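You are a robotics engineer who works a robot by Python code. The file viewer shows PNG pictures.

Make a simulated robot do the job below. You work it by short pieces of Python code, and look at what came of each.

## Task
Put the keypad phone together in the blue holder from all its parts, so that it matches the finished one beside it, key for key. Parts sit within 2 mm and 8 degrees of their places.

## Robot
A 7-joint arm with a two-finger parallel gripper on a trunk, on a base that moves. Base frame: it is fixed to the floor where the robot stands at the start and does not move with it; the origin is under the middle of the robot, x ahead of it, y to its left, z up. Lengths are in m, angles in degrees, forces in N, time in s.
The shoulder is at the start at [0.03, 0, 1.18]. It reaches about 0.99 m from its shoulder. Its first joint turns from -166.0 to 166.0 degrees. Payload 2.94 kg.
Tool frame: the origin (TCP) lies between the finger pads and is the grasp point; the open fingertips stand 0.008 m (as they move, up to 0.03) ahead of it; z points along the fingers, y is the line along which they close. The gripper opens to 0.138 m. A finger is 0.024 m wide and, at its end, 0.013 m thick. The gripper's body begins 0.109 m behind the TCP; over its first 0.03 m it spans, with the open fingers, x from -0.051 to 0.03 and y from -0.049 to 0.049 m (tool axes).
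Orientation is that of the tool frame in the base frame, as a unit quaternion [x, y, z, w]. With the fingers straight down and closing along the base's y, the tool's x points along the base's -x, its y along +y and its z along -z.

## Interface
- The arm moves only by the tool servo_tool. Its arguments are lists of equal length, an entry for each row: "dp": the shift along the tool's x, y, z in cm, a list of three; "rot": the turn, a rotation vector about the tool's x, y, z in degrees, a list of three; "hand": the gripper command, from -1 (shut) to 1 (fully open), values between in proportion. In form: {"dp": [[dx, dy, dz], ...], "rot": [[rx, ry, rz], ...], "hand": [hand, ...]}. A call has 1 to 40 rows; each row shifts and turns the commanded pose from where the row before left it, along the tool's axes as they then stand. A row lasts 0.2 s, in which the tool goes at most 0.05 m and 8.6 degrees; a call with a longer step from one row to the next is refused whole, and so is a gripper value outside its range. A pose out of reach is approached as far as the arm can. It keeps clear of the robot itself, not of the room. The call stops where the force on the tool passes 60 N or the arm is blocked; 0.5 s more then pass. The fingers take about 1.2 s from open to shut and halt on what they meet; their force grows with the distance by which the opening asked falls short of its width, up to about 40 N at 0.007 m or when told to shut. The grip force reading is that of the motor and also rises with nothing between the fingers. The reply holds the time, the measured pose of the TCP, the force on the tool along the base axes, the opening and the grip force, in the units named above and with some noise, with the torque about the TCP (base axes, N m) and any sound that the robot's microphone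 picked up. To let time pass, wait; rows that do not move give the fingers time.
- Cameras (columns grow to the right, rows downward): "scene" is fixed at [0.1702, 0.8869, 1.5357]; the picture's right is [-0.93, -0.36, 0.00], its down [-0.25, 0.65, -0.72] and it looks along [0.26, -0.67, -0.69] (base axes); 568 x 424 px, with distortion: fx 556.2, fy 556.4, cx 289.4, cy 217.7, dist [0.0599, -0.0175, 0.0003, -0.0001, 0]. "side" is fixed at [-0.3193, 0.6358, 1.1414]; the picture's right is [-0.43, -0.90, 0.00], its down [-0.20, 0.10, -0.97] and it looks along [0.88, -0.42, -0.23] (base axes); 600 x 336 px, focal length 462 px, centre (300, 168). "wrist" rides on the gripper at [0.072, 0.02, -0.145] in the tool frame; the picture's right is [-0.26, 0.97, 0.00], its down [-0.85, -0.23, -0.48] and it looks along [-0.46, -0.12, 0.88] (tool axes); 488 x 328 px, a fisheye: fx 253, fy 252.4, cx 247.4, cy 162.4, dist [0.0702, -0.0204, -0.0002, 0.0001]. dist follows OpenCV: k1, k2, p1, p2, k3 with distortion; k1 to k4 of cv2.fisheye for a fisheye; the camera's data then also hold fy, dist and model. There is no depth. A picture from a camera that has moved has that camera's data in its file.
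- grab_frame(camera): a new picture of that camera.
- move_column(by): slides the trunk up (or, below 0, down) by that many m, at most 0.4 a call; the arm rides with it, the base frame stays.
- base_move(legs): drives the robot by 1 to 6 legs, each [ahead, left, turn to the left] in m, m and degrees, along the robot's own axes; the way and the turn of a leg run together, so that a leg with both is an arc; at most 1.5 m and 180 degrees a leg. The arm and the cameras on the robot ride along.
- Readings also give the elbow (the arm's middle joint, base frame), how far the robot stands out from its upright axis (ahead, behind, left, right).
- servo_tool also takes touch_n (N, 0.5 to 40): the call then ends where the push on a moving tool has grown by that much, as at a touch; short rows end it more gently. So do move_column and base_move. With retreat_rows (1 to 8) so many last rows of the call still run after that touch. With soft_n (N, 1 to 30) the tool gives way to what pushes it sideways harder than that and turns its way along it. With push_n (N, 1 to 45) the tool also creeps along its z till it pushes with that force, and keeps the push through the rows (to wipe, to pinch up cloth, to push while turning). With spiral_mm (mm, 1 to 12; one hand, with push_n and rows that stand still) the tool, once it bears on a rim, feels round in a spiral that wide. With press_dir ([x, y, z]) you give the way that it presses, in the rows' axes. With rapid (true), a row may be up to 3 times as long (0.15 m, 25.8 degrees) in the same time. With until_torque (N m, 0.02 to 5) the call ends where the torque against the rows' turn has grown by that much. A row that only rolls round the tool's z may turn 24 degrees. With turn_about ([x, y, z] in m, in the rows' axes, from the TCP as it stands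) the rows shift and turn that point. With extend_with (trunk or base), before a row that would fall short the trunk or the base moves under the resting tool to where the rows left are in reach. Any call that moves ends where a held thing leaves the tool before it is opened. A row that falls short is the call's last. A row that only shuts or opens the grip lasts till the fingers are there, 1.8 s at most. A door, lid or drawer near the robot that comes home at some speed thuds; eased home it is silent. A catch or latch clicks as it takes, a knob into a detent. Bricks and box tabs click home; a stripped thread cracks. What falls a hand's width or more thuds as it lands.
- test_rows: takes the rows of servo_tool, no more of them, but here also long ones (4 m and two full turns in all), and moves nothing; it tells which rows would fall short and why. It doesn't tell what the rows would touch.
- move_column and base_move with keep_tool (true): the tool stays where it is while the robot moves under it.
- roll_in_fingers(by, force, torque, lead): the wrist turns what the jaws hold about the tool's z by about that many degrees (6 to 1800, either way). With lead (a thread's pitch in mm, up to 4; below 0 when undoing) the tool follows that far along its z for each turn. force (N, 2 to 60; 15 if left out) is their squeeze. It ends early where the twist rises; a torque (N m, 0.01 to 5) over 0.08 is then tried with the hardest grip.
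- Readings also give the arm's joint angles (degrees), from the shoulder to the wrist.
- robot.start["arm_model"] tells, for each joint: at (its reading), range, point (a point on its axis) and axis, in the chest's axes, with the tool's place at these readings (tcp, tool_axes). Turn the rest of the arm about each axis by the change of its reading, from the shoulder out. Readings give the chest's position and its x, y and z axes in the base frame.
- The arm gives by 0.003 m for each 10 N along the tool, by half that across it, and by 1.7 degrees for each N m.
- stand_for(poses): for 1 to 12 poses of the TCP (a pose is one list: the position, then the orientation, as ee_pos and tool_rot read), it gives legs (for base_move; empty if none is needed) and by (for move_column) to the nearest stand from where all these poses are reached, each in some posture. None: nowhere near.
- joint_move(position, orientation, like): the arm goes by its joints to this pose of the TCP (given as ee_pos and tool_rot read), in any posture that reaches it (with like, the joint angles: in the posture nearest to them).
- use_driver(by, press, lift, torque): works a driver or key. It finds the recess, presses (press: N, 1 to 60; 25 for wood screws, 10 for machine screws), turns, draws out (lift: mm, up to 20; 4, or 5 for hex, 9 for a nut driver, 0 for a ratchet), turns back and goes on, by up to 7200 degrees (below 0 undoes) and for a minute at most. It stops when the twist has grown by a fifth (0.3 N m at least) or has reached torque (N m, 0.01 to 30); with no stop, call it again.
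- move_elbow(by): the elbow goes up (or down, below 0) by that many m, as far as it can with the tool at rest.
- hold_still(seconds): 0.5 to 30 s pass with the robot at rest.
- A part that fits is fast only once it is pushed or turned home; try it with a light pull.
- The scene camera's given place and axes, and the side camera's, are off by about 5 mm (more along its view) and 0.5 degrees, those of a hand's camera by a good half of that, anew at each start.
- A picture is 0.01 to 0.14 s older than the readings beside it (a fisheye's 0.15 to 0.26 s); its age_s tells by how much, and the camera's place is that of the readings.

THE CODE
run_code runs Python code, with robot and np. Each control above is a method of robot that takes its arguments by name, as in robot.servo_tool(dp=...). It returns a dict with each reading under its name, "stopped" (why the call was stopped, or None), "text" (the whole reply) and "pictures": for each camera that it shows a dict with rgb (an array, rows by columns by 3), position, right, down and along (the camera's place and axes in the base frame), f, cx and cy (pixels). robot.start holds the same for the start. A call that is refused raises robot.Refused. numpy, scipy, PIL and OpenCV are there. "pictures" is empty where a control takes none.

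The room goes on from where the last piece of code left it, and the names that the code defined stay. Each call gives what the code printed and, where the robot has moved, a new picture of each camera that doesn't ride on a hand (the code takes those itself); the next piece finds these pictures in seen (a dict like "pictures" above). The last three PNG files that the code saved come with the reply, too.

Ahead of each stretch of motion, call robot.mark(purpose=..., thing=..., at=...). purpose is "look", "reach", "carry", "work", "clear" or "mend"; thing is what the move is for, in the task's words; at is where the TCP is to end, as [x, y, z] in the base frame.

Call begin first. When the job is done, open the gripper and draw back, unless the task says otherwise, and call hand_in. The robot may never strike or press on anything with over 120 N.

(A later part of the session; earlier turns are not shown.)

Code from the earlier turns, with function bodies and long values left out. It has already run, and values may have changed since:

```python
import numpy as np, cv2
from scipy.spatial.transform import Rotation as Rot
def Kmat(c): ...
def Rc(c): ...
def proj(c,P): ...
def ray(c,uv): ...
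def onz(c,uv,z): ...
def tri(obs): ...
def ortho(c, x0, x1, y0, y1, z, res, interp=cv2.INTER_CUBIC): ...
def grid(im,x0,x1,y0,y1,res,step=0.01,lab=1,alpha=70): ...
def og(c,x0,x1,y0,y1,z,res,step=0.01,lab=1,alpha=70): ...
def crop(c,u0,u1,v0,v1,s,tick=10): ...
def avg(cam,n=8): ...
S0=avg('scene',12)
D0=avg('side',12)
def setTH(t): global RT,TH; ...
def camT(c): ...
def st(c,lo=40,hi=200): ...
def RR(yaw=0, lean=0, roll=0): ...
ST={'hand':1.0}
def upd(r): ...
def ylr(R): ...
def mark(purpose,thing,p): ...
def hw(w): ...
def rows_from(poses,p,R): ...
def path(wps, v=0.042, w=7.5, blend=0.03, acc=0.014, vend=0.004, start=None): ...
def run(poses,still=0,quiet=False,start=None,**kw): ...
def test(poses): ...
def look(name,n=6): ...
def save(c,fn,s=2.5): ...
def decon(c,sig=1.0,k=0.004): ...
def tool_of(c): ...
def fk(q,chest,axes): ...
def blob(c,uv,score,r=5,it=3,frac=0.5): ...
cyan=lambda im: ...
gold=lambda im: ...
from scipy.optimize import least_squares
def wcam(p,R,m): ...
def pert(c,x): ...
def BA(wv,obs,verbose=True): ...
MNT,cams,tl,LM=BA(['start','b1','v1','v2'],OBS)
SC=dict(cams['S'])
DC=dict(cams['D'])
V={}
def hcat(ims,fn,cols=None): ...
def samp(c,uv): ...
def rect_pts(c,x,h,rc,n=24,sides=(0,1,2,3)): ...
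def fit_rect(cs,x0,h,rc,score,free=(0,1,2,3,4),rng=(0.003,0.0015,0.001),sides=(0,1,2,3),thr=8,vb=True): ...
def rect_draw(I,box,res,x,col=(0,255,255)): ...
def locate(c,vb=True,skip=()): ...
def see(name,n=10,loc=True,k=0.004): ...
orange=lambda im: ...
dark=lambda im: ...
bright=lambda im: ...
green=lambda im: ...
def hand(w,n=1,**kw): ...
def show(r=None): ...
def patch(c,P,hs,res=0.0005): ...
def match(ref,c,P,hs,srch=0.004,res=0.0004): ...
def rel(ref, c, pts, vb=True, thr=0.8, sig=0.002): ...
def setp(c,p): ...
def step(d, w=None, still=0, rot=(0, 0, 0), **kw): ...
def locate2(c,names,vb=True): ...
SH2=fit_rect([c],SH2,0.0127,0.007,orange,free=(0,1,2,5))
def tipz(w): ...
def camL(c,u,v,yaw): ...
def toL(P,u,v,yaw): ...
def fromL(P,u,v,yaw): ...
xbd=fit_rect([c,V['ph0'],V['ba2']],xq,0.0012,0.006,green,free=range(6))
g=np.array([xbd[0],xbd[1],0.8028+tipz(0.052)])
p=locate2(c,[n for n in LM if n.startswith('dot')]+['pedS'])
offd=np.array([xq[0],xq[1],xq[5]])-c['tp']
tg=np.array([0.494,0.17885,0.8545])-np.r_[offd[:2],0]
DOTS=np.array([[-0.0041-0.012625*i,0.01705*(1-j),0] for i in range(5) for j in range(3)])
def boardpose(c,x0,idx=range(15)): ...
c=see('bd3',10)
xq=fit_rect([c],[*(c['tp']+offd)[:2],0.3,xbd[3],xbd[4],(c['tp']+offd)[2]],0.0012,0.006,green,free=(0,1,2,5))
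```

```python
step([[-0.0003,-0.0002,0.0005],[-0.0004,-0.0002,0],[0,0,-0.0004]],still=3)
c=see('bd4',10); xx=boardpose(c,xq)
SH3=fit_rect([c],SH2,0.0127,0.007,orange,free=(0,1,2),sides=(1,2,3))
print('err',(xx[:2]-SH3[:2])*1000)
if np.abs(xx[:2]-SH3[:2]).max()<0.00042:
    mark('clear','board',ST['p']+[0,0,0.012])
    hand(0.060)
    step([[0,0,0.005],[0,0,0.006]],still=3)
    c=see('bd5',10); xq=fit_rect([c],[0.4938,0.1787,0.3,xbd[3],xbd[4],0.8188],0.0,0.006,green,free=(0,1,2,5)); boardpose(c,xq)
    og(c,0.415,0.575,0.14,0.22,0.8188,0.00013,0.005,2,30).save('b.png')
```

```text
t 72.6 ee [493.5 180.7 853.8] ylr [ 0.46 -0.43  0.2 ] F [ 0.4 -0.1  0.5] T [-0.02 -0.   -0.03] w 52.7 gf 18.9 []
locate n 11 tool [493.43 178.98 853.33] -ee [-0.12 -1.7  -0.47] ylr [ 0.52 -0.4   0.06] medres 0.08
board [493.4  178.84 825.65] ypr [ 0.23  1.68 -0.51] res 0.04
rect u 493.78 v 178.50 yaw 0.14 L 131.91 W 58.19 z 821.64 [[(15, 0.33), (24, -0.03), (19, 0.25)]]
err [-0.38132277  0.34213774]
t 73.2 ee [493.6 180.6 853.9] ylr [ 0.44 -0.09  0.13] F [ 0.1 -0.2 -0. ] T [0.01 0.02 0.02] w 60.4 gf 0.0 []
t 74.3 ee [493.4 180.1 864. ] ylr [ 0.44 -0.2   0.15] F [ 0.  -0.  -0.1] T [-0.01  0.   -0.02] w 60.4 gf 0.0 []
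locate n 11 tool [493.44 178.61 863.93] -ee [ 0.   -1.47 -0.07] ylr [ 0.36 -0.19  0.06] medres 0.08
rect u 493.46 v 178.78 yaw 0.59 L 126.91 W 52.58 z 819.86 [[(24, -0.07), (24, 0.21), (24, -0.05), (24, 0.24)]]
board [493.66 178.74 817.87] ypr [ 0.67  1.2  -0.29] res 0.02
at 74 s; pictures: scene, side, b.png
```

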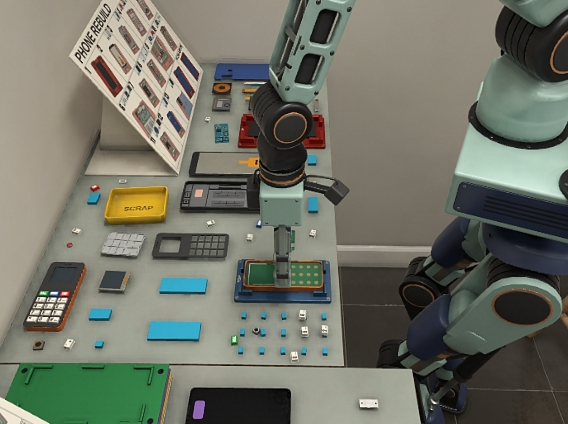

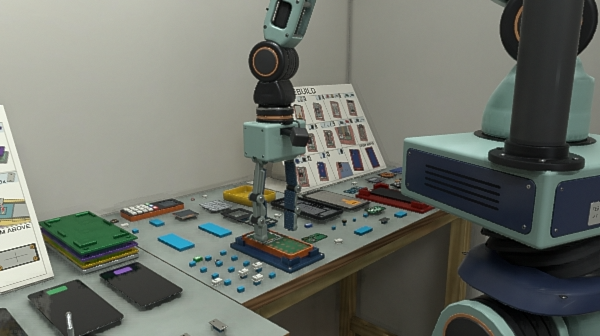

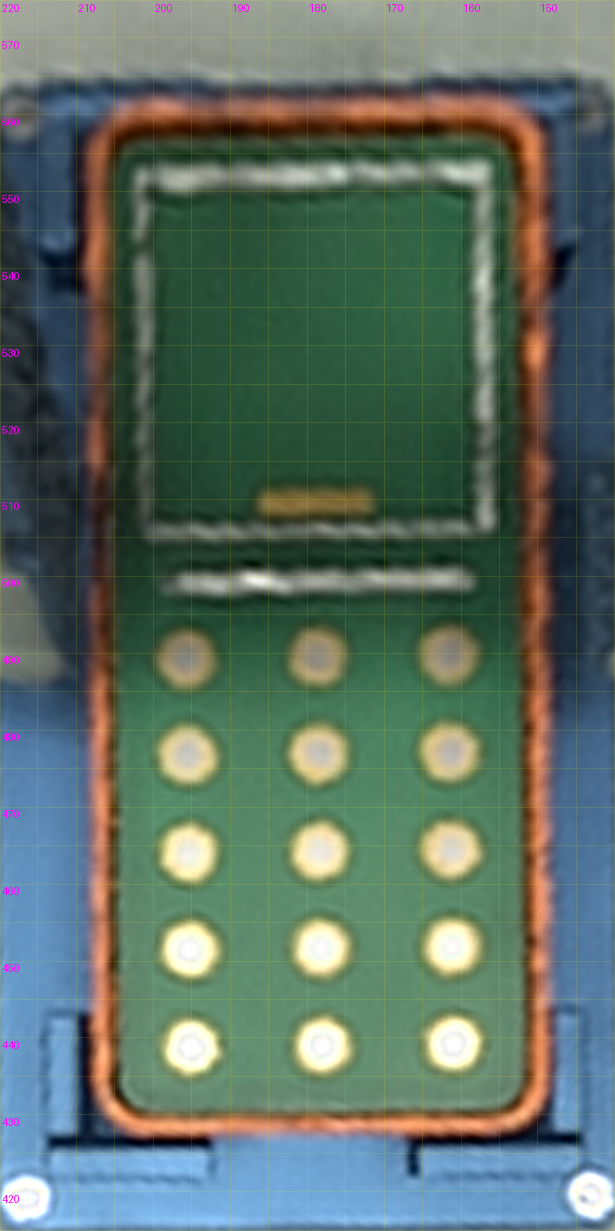

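```python
mark('work','board',[0.484,0.1787,0.849])
step([[-0.004,0,0],[-0.004,0,-0.002],[-0.002,0,-0.005],[0,0,-0.003]],w=0.014,still=1)
r=step([[0,0,-0.0013]]*10,touch_n=15)
c=see('bd6',8)
print('tips at',(c['tp'][2]-tipz(0.014))*1000)
xdp=fit_rect([V['ph0']],[0.7783,0.1885,-2.5,0.045,0.042,0.8075],0.0,0.003,bright,free=(0,1,2,3,4))
xds=fit_rect([V['ph0'],V['ba0'],SC,V['bd0']],[0.7815,0.188,-2.5,0.034,0.037,0.8075],0.0,0.003,dark,free=range(6))
hcat([og(V[k],0.745,0.81,0.155,0.22,xds[5],0.00013,0.005,2,30) for k in ('ph0','ba0','bd0')],'b.png')
```

```text
t 75.6 ee [483.2 179.2 853.8] ylr [ 0.44 -0.09  0.13] F [-0.6 -0.6  0. ] T [ 0.02 -0.02  0.  ] w 13.6 gf 0.0 []
t 78.2 ee [484.2 178.7 849.7] ylr [ 0.44 -0.09  0.13] F [-0.3 -1.   2.6] T [-0.01 -0.04 -0.02] w 13.6 gf 0.0 ['stopped in row 10: the force on the tool changed by as much as was asked; the commanded pose now lies on the r']
locate n 12 tool [483.76 178.12 848.88] -ee [-0.42 -0.61 -0.82] ylr [ 0.39 -0.09  0.07] medres 0.07
tips at 818.802153146203
rect u 778.33 v 188.18 yaw -2.59 L 44.05 W 42.35 z 807.50 [[(24, 0.01), (24, 0.03), (24, -0.01), (24, -0.04)]]
rect u 780.87 v 187.30 yaw -2.52 L 34.29 W 37.42 z 806.93 [[(24, -0.21), (24, 0.08), (24, -0.05), (24, -0.4)], [(24, 0.1), (24, 0.09), (24, 0.04), (24, -0.09)], [(24, 0.32), (24, -0.42), (24, 0.29), (24, 0.25)], [(24, -0.14), (24, 0.0), (24, -0.21), (24, 0.13)]]
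at 78 s; pictures: scene, side, b.png
```

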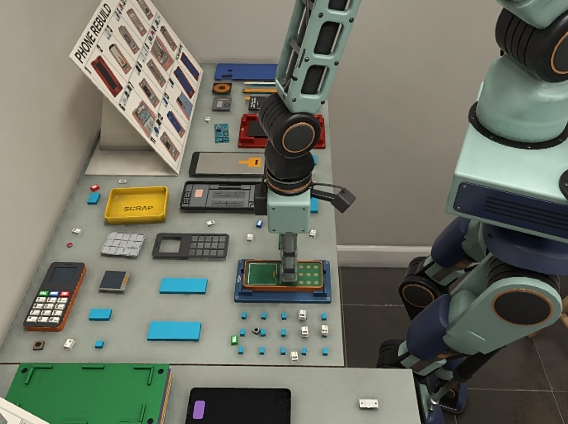

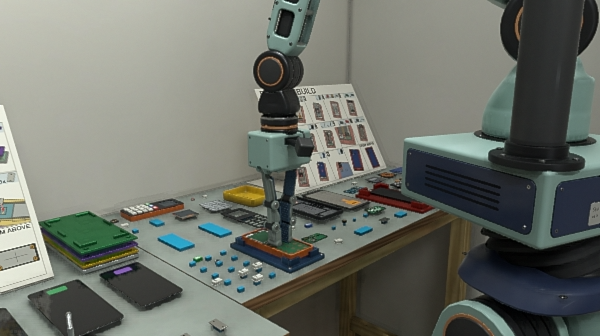

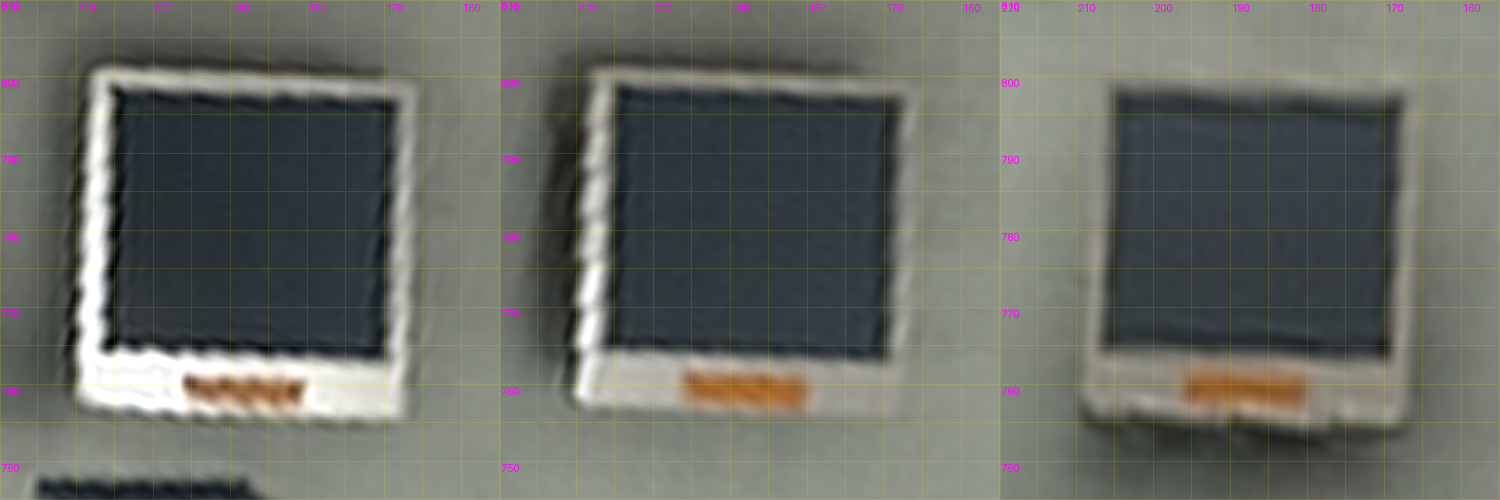

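```python
p=ST['p'].copy(); g=np.array([0.7783,0.1877,0.8043+tipz(0.042)])
mark('reach','display',g)
run(path([(p+[0,0,0.03],None,hw(0.02)),(g+[-0.02,0,0.04],RR(-2.55),hw(0.051)),(g+[0,0,0.011],)],blend=0.025),still=3)
c=see('di0',10,loc=False); save(c,'a.png')
xq=fit_rect([c],xds,0.0,0.003,dark,free=(0,1,2,5)); 
pts2=[(0.7712,0.3095,0.8040,0.008,0.008),(0.869,0.222,0.8175,0.025,0.008),(0.784,0.104,0.807,0.028,0.02),(0.66,0.284,0.804,0.045,0.02),(0.7783,0.1877,0.807,0.026,0.025)]
p=rel(V['ph0'],c,pts2,thr=0.6)
print('tool by screen fit',(c['tp']+np.array([xds[0]-xq[0],xds[1]-xq[1],xds[5]-xq[5]]))*1000)
og(c,0.745,0.81,0.155,0.22,xq[5],0.0001,0.005,2,30).save('b.png')
```

```text
t 81.0 ee [778.3 189.7 844.9] ylr [-2.68 -0.23  0.04] F [ 0.  -0.1 -0.1] T [ 0.02  0.02 -0.03] w 51.5 gf 0.1 []
rect u 779.80 v 188.01 yaw -2.47 L 34.29 W 37.42 z 807.44 [[(24, 0.02), (24, -0.0), (24, 0.01), (24, 0.0)]]
rel n 2 tool [779.09 189.22 846.6 ] -ee [ 0.75 -0.44  1.7 ] res [1.71 0.01]
tool by screen fit [779.41360882 188.94851353 844.38946421]
at 81 s; pictures: scene, side, a.png, b.png
```

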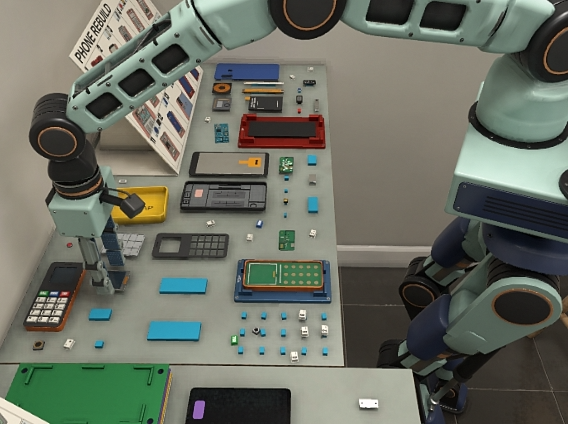

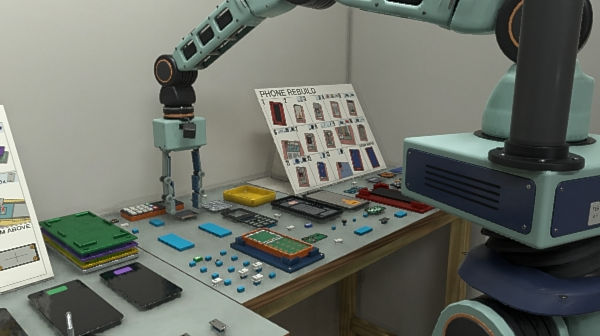

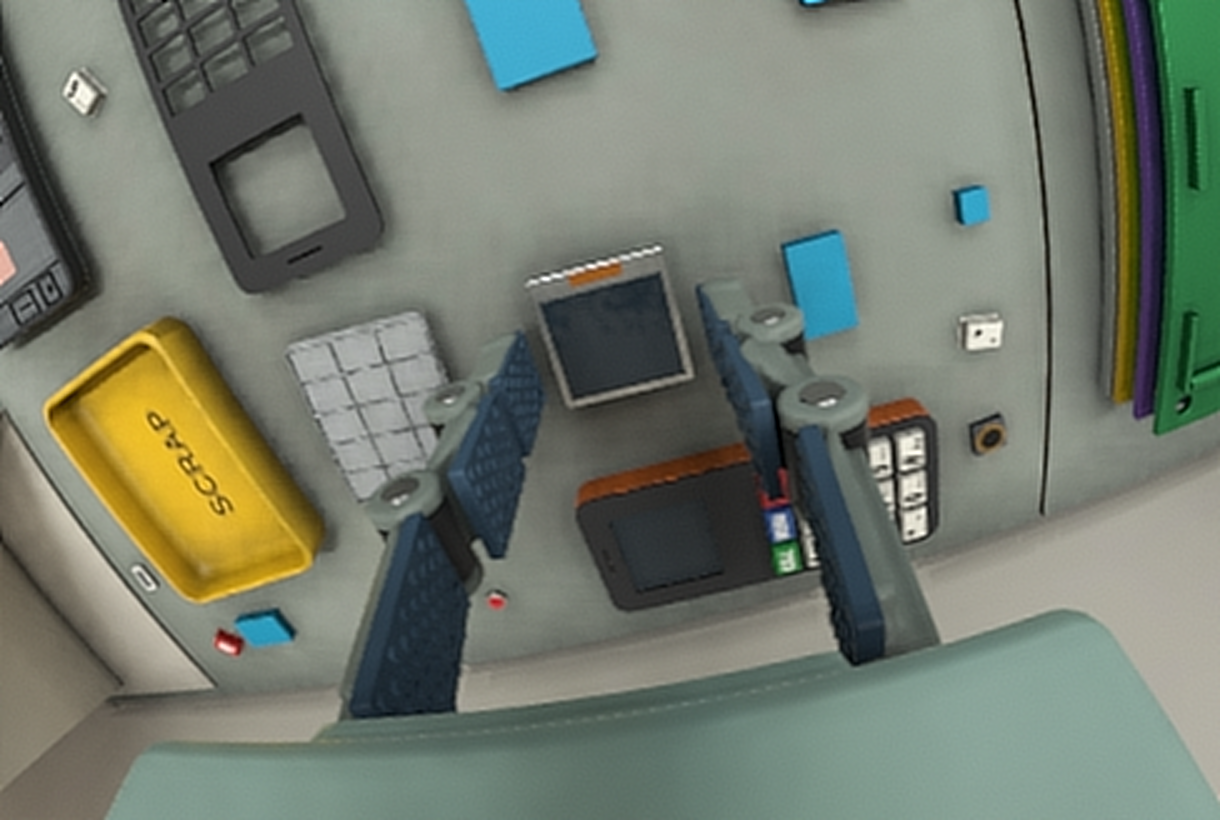

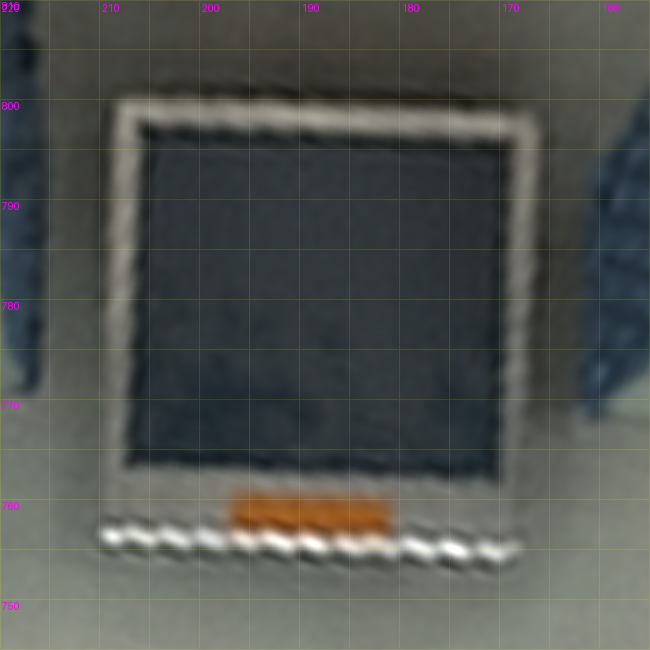

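```python
step([[-0.0007,-0.001,-0.004],[-0.0004,-0.0005,-0.004],[0,0,-0.0026]],still=1)
hand(0.0385); step([0,0,0],still=1)
c=see('di1',8,loc=False)
xq=fit_rect([c],[0.7795,0.188,-2.5,xds[3],xds[4],c['tp'][2]-0.028],0.0,0.003,dark,free=(0,1,2,5)); 
offs=np.array([xq[0],xq[1],xq[5]])-c['tp']; print(offs*1000,xq[2]-ylr(c['tR'])[0])
og(c,0.745,0.81,0.155,0.22,xq[5],0.0001,0.005,2,30).save('b.png')
```

```text
t 81.9 ee [778.3 189.  834.8] ylr [-2.68 -0.34  0.05] F [-1.4 -0.9 -0.2] T [ 0.03  0.01 -0.04] w 51.5 gf 0.0 []
t 82.5 ee [778.3 189.  835. ] ylr [-2.68 -0.34  0.05] F [-0.3  0.2  0.2] T [-0.01  0.01  0.01] w 41.7 gf 13.1 []
t 83.0 ee [778.3 189.  835. ] ylr [-2.68 -0.34  0.05] F [ 0.  -0.2  0. ] T [-0.01 -0.01  0.03] w 41.7 gf 14.9 []
rect u 780.46 v 188.89 yaw -2.81 L 34.29 W 37.42 z 809.32 [[(24, 0.0), (24, 0.01), (24, 0.02), (24, -0.02)]]
[  2.13394564  -0.14173998 -25.68229195] -0.233224639916632
at 83 s; pictures: scene, side, b.png
```

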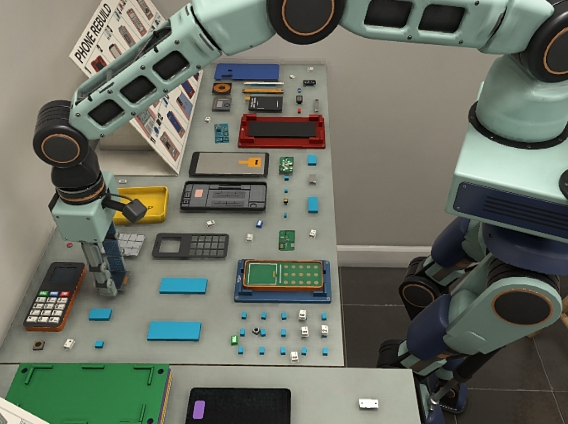

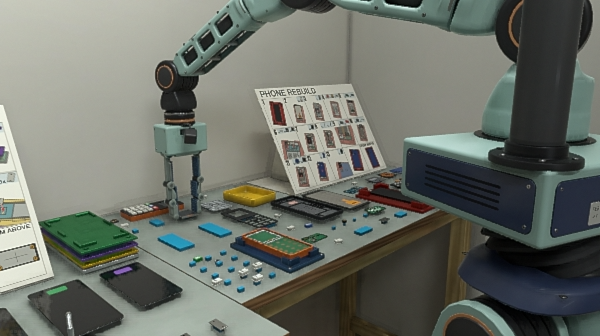

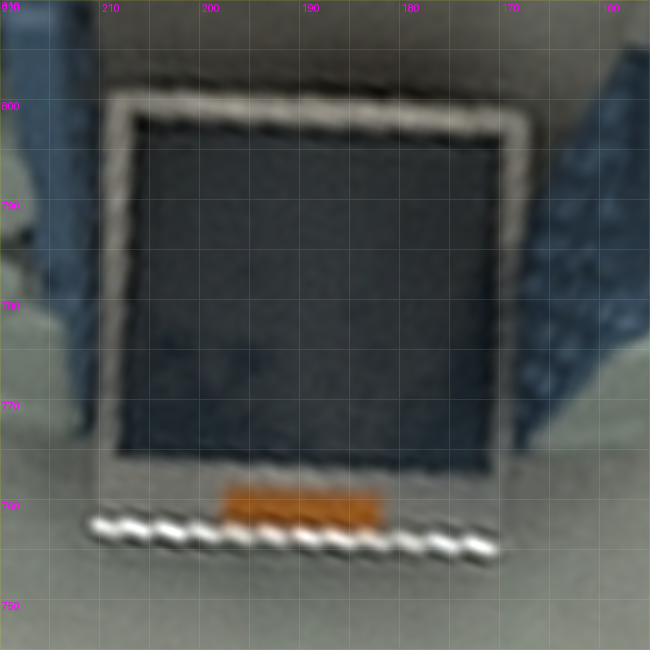

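```python
BD=np.array([0.49366,0.17874,0.6,0.8187])
ST['p']=np.array([0.7783,0.1876,0.8347])
pk=fromL([0.0347,0,0],*BD[:3]); print(pk)
tg=np.array([pk[0]-0.0001,pk[1]+0.0001,0.8555])
mark('carry','display',tg-[0,0,0.003])
run(path([(ST['p']+[0,0,0.045],),(tg+[0,0,0.02],RR(0.8)),(tg,)],blend=0.02),still=3)
c=see('di2',10); save(c,'a.png')
for dz in (-0.0257,-0.0277):
    xq=fit_rect([c],[c['tp'][0]+0.0026,c['tp'][1],0.6,xds[3],xds[4],c['tp'][2]+dz],0.0,0.003,dark,free=(0,1,2,3,4))
bp=boardpose(c,[BD[0],BD[1],BD[2],0,0,BD[3]],range(12))
S2=dict(SC,rgb=avg('scene',10)['rgb']); D2=dict(DC,rgb=avg('side',10)['rgb'])
hcat([og(c,0.49,0.57,0.14,0.22,0.8203,0.00012,0.005,2,30),og(S2,0.49,0.57,0.14,0.22,c['tp'][2]-0.027,0.00012,0.005,2,30)],'b.png')
```

```text
[0.5283581  0.17910337 0.        ]
t 85.9 ee [525.4 179.7 854.4] ylr [ 0.92 -0.18  0.27] F [-0.   0.2 -0.2] T [-0.02 -0.    0.04] w 41.7 gf 15.3 []
locate n 10 tool [526.79 178.52 854.55] -ee [ 1.38 -1.19  0.15] ylr [ 0.91 -0.18  0.16] medres 0.09
rect u 528.95 v 178.64 yaw 0.62 L 34.21 W 37.32 z 828.85 [[(24, -0.01), (24, 0.01), (24, -0.0), (24, -0.01)]]
rect u 529.79 v 178.43 yaw 0.62 L 34.61 W 37.76 z 826.85 [[(24, -0.01), (24, 0.01), (24, -0.0), (24, -0.0)]]
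board [493.89 178.85 818.44] ypr [ 0.69 -0.04 -0.3 ] res 0.02
at 86 s; pictures: scene, side, a.png, b.png
```

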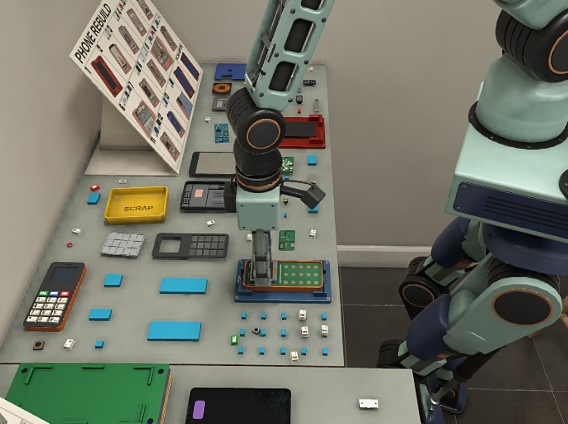

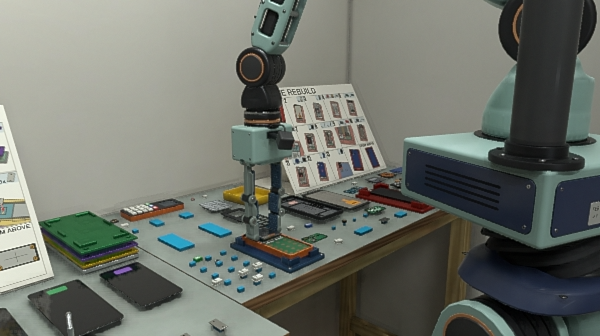

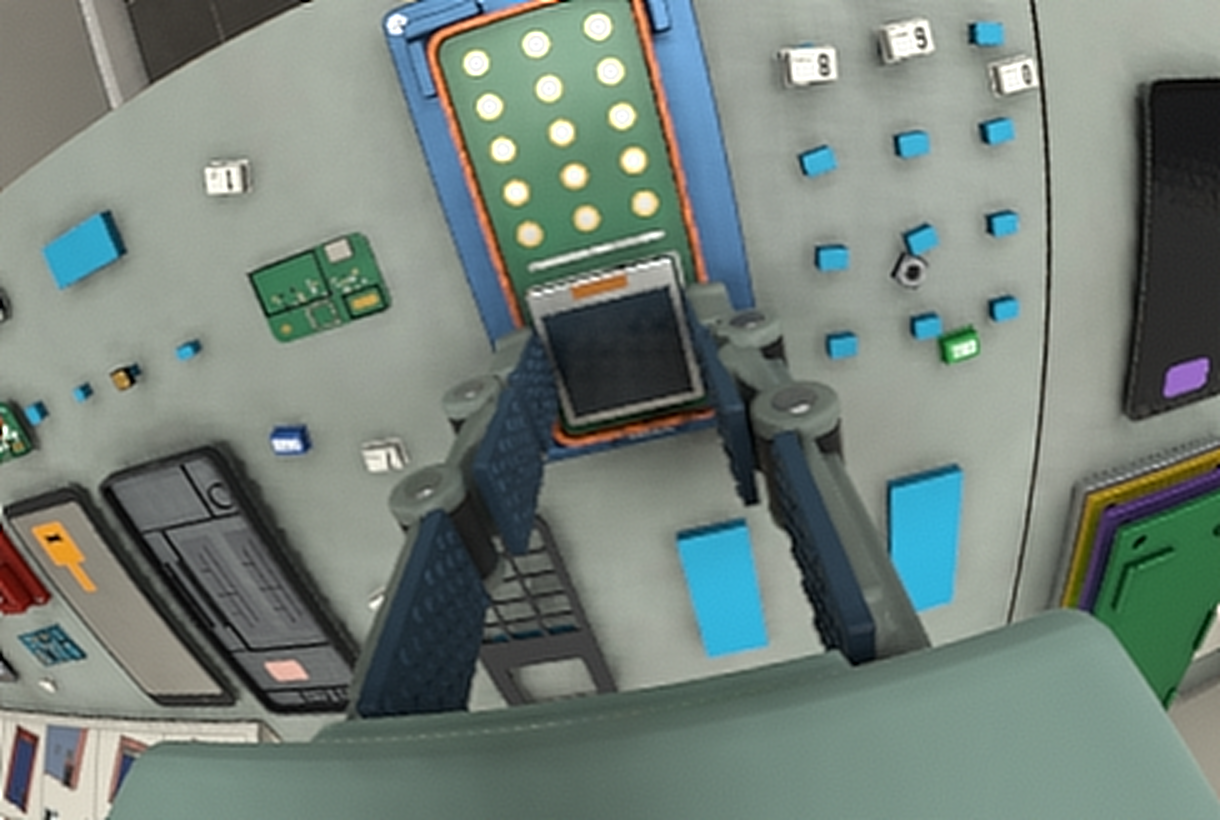

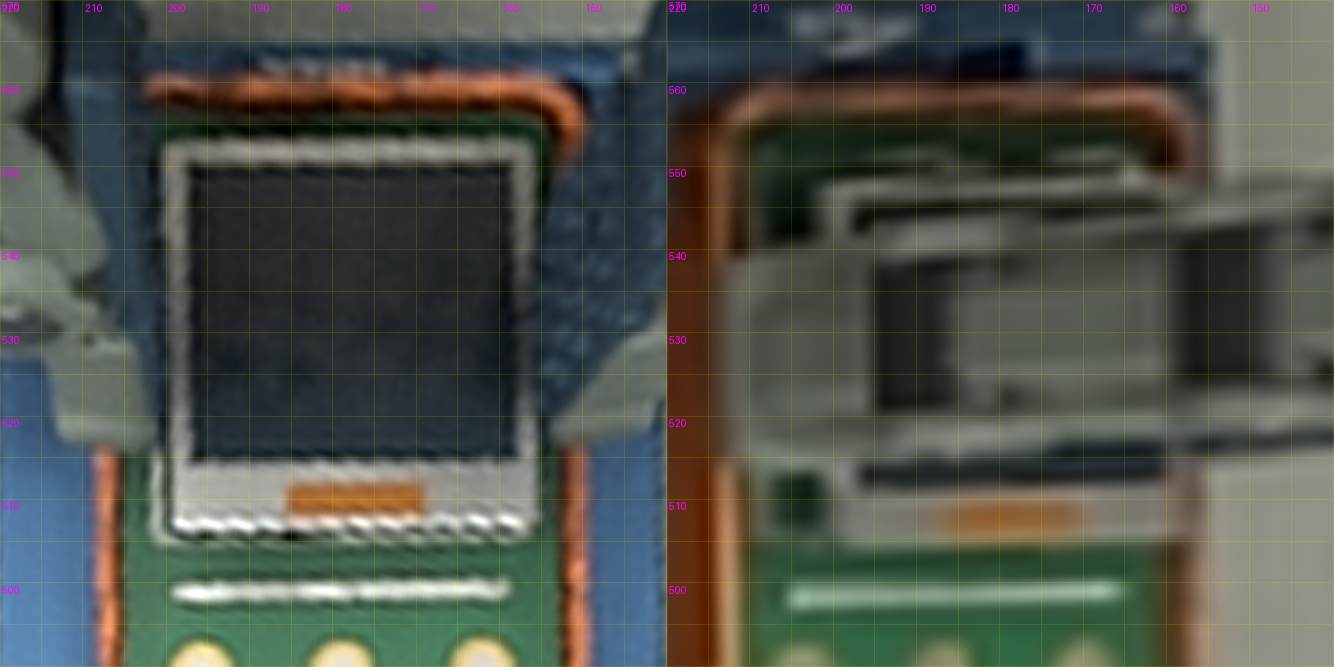

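```python
step([[0.0012,0.0004,-0.0004],[0.0008,0.0003,-0.0004]])
r=step([[0,0,-0.0008]]*6,touch_n=2.5)
def chk_disp(name):
    c=see(name,10)
    xq=fit_rect([c],[c['tp'][0]+0.0026,c['tp'][1],0.6,0.0345,0.0376,c['tp'][2]-0.0268],0.0,0.003,dark,free=(0,1,2,3,4))
    bp=boardpose(c,[BD[0],BD[1],BD[2],0,0,BD[3]],range(12))
    print('display centre in board frame',toL([xq[0]-0.0025,xq[1],0],bp[0],bp[1],bp[3])*1000,xq[2]-bp[3])
    S2=dict(SC,rgb=avg('scene',10)['rgb'])
    hcat([og(c,0.49,0.57,0.14,0.22,0.8203,0.00012,0.005,2,30),og(S2,0.49,0.57,0.14,0.22,c['tp'][2]-0.027,0.00012,0.005,2,30)],'b.png')
    t=np.arange(0.495,0.56,0.0001); pr=samp(S2,proj(S2,np.c_[t,np.full(len(t),0.180),np.full(len(t),c['tp'][2]-0.027)])[None])[0]
    o=np.clip(pr[:,0]-pr[:,2]-25,0,None)*(t<0.515); print('scene flex u',(o*t).sum()/o.sum()*1000)
    return c
c=chk_disp('di3')
t=np.arange(0.745,0.775,0.0001); pr=samp(SC,proj(SC,np.c_[t,np.full(len(t),0.1887),np.full(len(t),0.807)])[None])[0]; o=np.clip(pr[:,0]-pr[:,2]-25,0,None); print('flex at start',(o*t).sum()/o.sum()*1000,'centre 778.3')
```

```text
t 86.6 ee [528.  179.6 855.3] ylr [ 0.92 -0.18  0.27] F [-0.  -0.3  0.4] T [-0.02  0.04  0.  ] w 41.7 gf 15.7 []
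t 88.0 ee [527.  179.6 853.7] ylr [ 0.92 -0.18  0.27] F [0.2 0.2 0.9] T [ 0.02 -0.07  0.02] w 41.7 gf 15.1 ['stopped in row 4: the force on the tool changed by as much as was asked; the commanded pose now lies on the ro']
locate n 10 tool [528.99 178.8  853.14] -ee [ 2.04 -0.77 -0.56] ylr [ 0.93 -0.13  0.08] medres 0.04
rect u 531.64 v 178.76 yaw 0.67 L 34.44 W 37.57 z 826.34 [[(24, -0.01), (24, 0.01), (24, -0.02), (24, -0.04)]]
board [493.98 178.89 818.15] ypr [ 0.71  0.23 -0.24] res 0.04
display centre in board frame [35.15119988 -0.56351078  0.        ] -0.042114336686043585
scene flex u 509.42921522454185
flex at start 759.2441078720179 centre 778.3
at 88 s; pictures: scene, side, b.png
```

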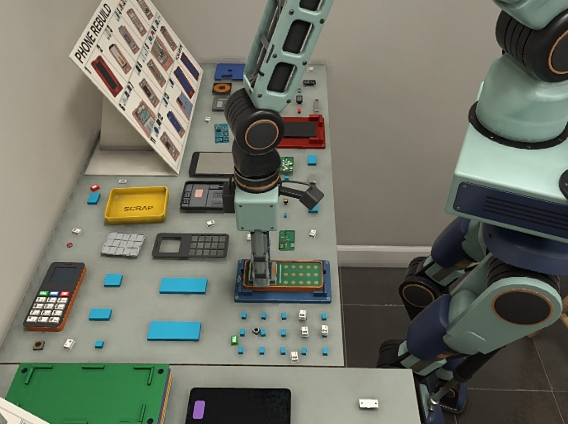

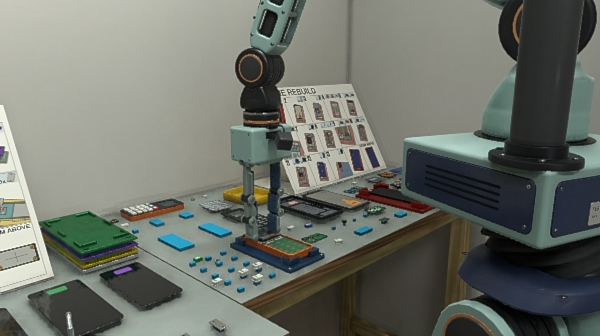

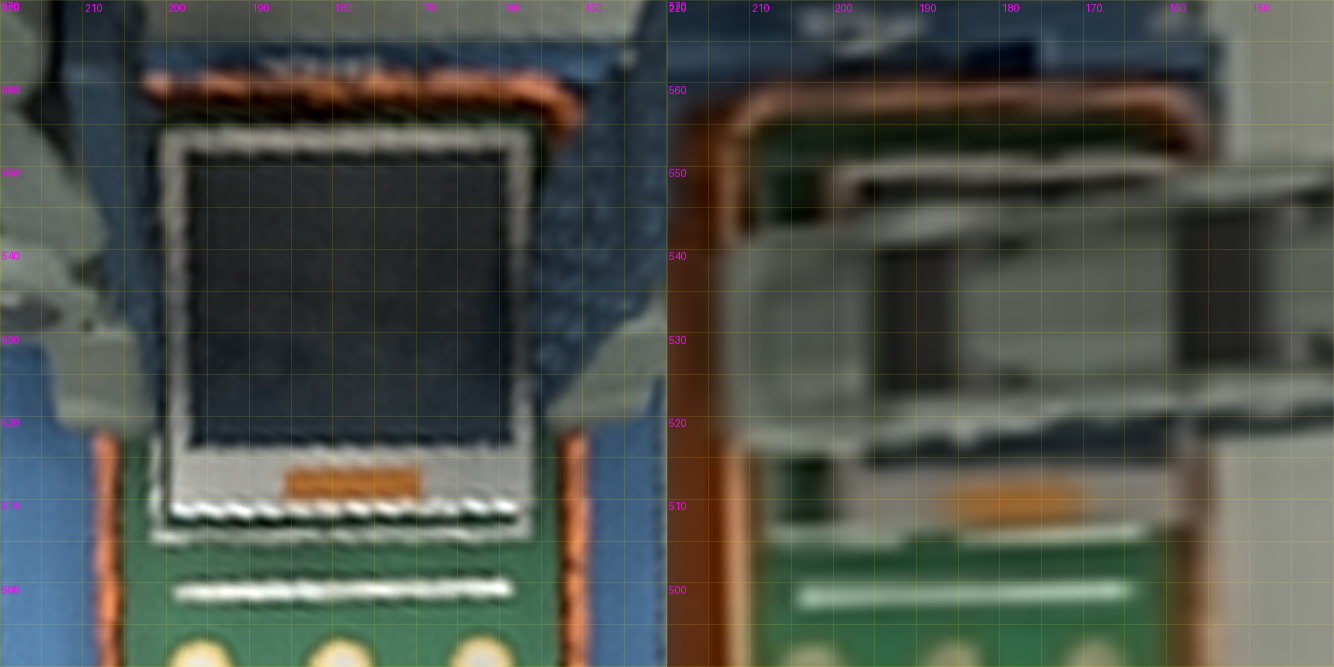

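```python
step([[-0.0001,0.0003,0.0005],[-0.0001,0.0003,0],[0,0,-0.0005]],still=1)
mark('clear','display',ST['p']+[0,0,0.010])
hand(0.047)
step([[0,0,0.004],[0,0,0.005]],still=3)
c=see('di4',10)
xq=fit_rect([c],[0.5313,0.1793,0.7,0.0345,0.0376,0.8215],0.0,0.003,dark,free=(0,1,2,3,4))
S2=dict(SC,rgb=avg('scene',10)['rgb'])
hcat([og(c,0.49,0.57,0.14,0.22,0.8203,0.00012,0.005,2,30),og(S2,0.49,0.57,0.14,0.22,0.821,0.00012,0.005,2,30)],'b.png')
```

```text
t 88.8 ee [527.7 180.8 853.2] ylr [ 0.8  -0.18  0.27] F [-0.1 -0.7  1.3] T [0.   0.   0.02] w 41.7 gf 15.7 []
t 89.4 ee [527.7 180.8 853.2] ylr [0.8  0.04 0.23] F [-0.1  0.1  0.2] T [ 0.02 -0.01  0.02] w 47.5 gf 0.0 []
t 90.5 ee [527.7 182.1 862.2] ylr [0.8  0.15 0.2 ] F [-0.1  0.   0.3] T [-0.03  0.01  0.  ] w 47.5 gf 0.0 []
locate n 10 tool [528.82 179.88 861.46] -ee [ 1.15 -2.2  -0.74] ylr [0.82 0.12 0.15] medres 0.06
rect u 531.61 v 179.39 yaw 1.04 L 34.50 W 37.73 z 821.50 [[(24, 0.01), (24, 0.03), (24, 0.01), (24, 0.0)]]
at 91 s; pictures: scene, side, b.png
```

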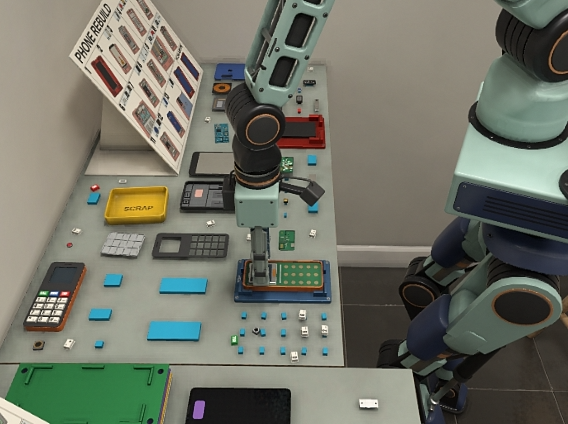

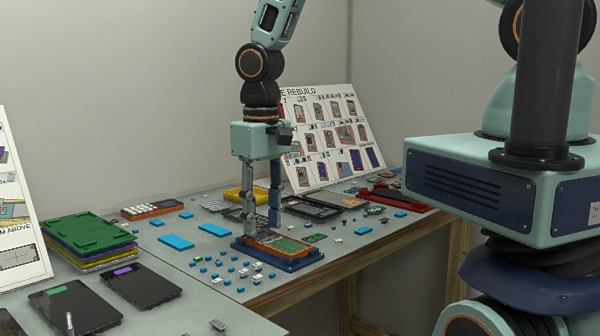

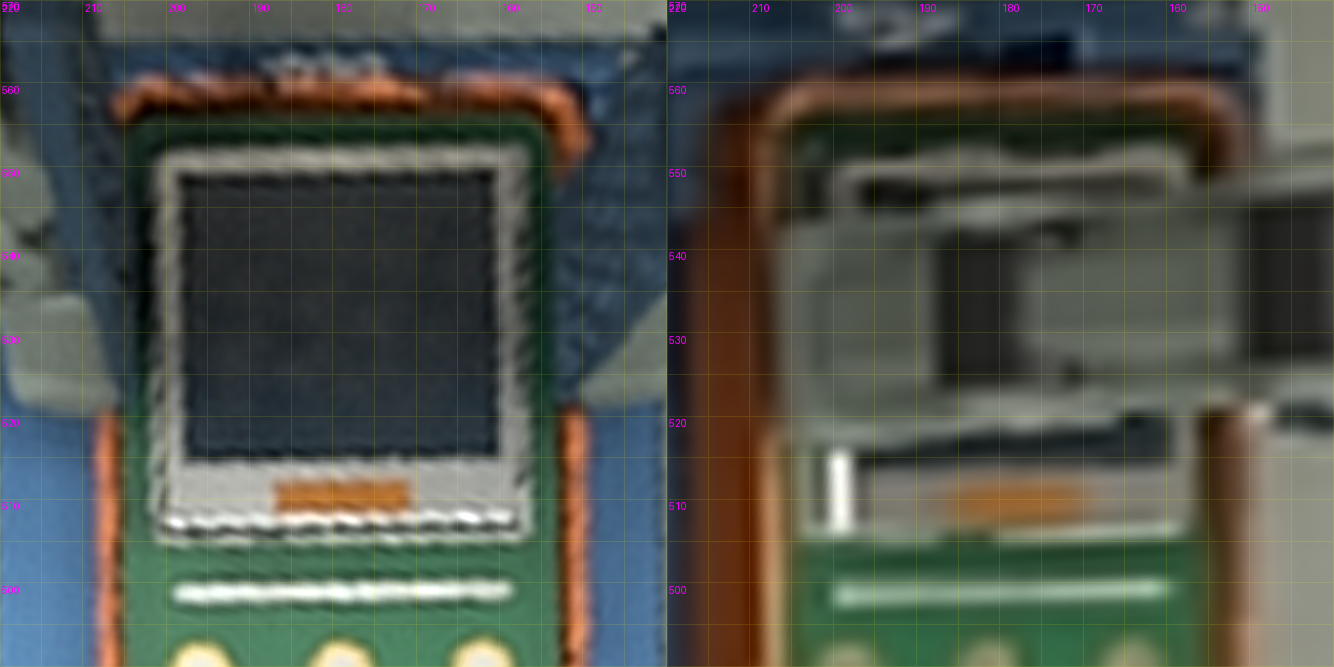

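```python
mark('work','display',[0.5285,0.1793,0.852])
step([[0,-0.0003,0],[0,-0.0002,-0.002],[0,0,-0.003]],w=0.012,still=1)
r=step([[0,0,-0.0013]]*10,touch_n=10)
c=see('di5',8)
print('tips at',(c['tp'][2]-tipz(0.012))*1000)
setp(V['di0'],np.array([0.7793,0.1890,0.8450]))
hcat([og(camL(k,0.785,0.105,-3.5),-0.042,0.042,-0.036,0.036,0.8065,0.00013,0.005,2,20) for k in (V['ph0'],V['di0'],V['bd0'],SC)],'b.png',2)
hcat([crop(D0,195,240,192,218,16),crop(S0,95,150,225,262,13)],'c.png')
```

```text
t 92.1 ee [527.9 180.5 856.3] ylr [0.8  0.04 0.23] F [-0.7  0.2  0.2] T [-0.    0.05  0.  ] w 11.8 gf 0.1 []
t 94.3 ee [528.1 180.6 852.7] ylr [0.8  0.15 0.2 ] F [0.5 0.8 3.7] T [ 0.    0.01 -0.07] w 11.8 gf 0.0 ['heard: snap', 'stopped in row 9: the force on the tool changed by as much as was asked; the commanded pose now lies on the ro']
locate n 9 tool [529.5  179.2  851.32] -ee [ 1.4  -1.44 -1.38] ylr [0.85 0.15 0.14] medres 0.04
tips at 821.393394800691
at 94 s; pictures: scene, side, b.png, c.png
```

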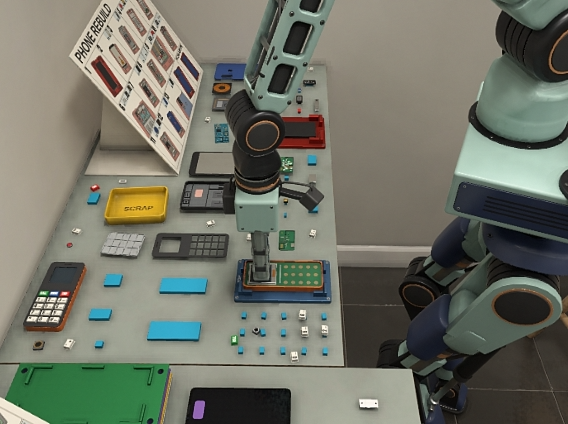

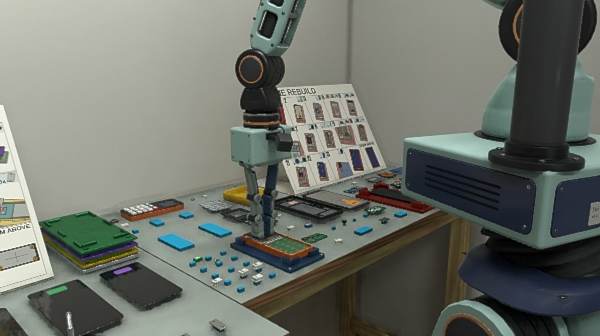

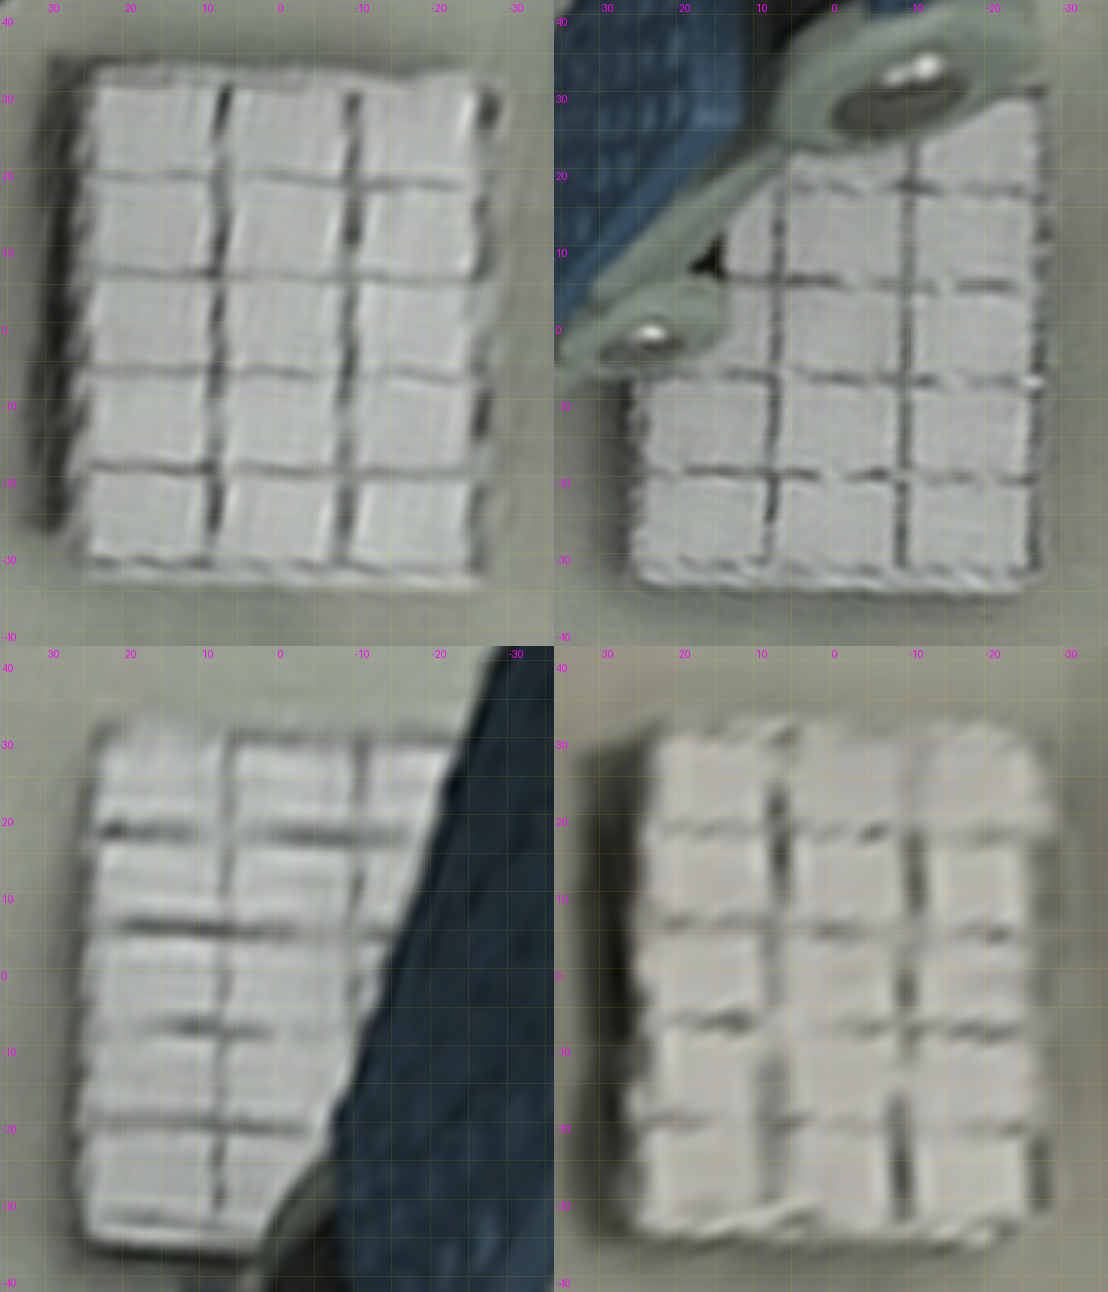

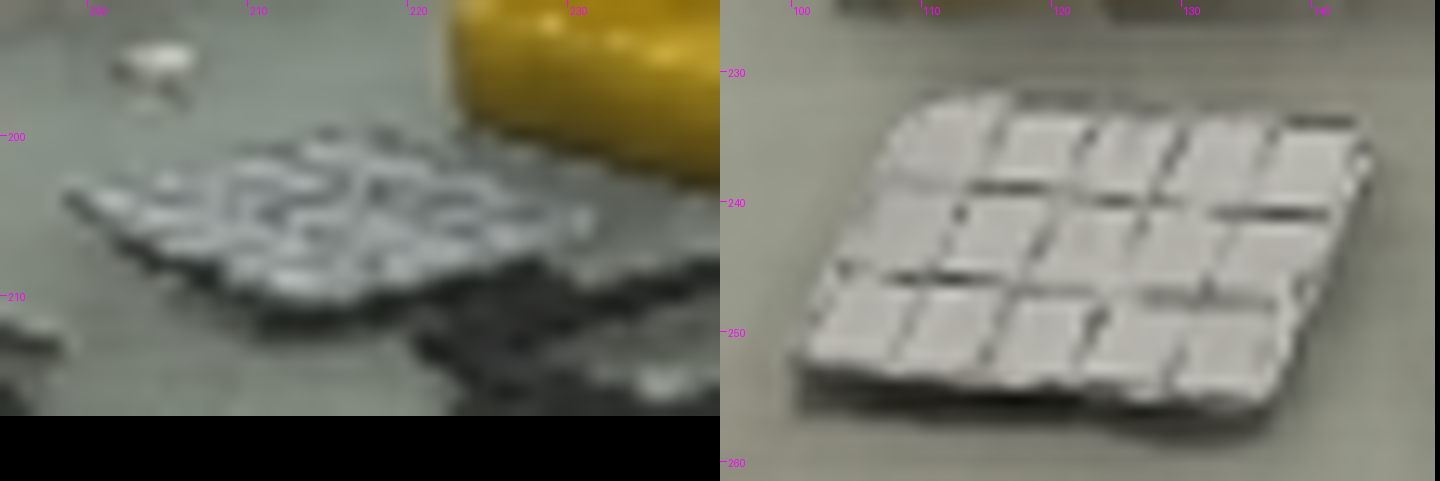

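```python
p=ST['p'].copy(); g=np.array([0.785,0.1047,0.8030+tipz(0.052)])
mark('reach','key mat',g)
run(path([(p+[0,0,0.03],None,hw(0.02)),(g+[-0.02,0,0.04],RR(-4.3),hw(0.060)),(g+[0,0,0.011],)],blend=0.025),still=3)
c=see('ma0',16,loc=False); save(c,'a.png')
p=rel(V['di0'],c,[(0.7712,0.3095,0.8040,0.008,0.008),(0.869,0.222,0.8175,0.025,0.008),(0.815,0.31,0.805,0.008,0.01),(0.784,0.2545,0.804,0.018,0.013),(0.788,-0.01,0.802,0.03,0.012),(0.699,0.1,0.811,0.025,0.025),(0.871,-0.02,0.804,0.012,0.02)],thr=0.6)
og(camL(c,0.785,0.1047,-4.3),-0.042,0.042,-0.036,0.036,0.8060,0.00008,0.005,1,20).save('b.png')
```

```text
t 97.2 ee [783.4 104.5 844.1] ylr [-4.19 -0.08  0.24] F [ 0.3  0.1 -0.1] T [-0.   -0.01  0.  ] w 60.0 gf 0.0 []
rel n 5 tool [784.68 104.12 843.64] -ee [ 1.32 -0.35 -0.46] res [0.4  1.25 0.36 0.09 0.09]
at 97 s; pictures: scene, side, a.png, b.png
```

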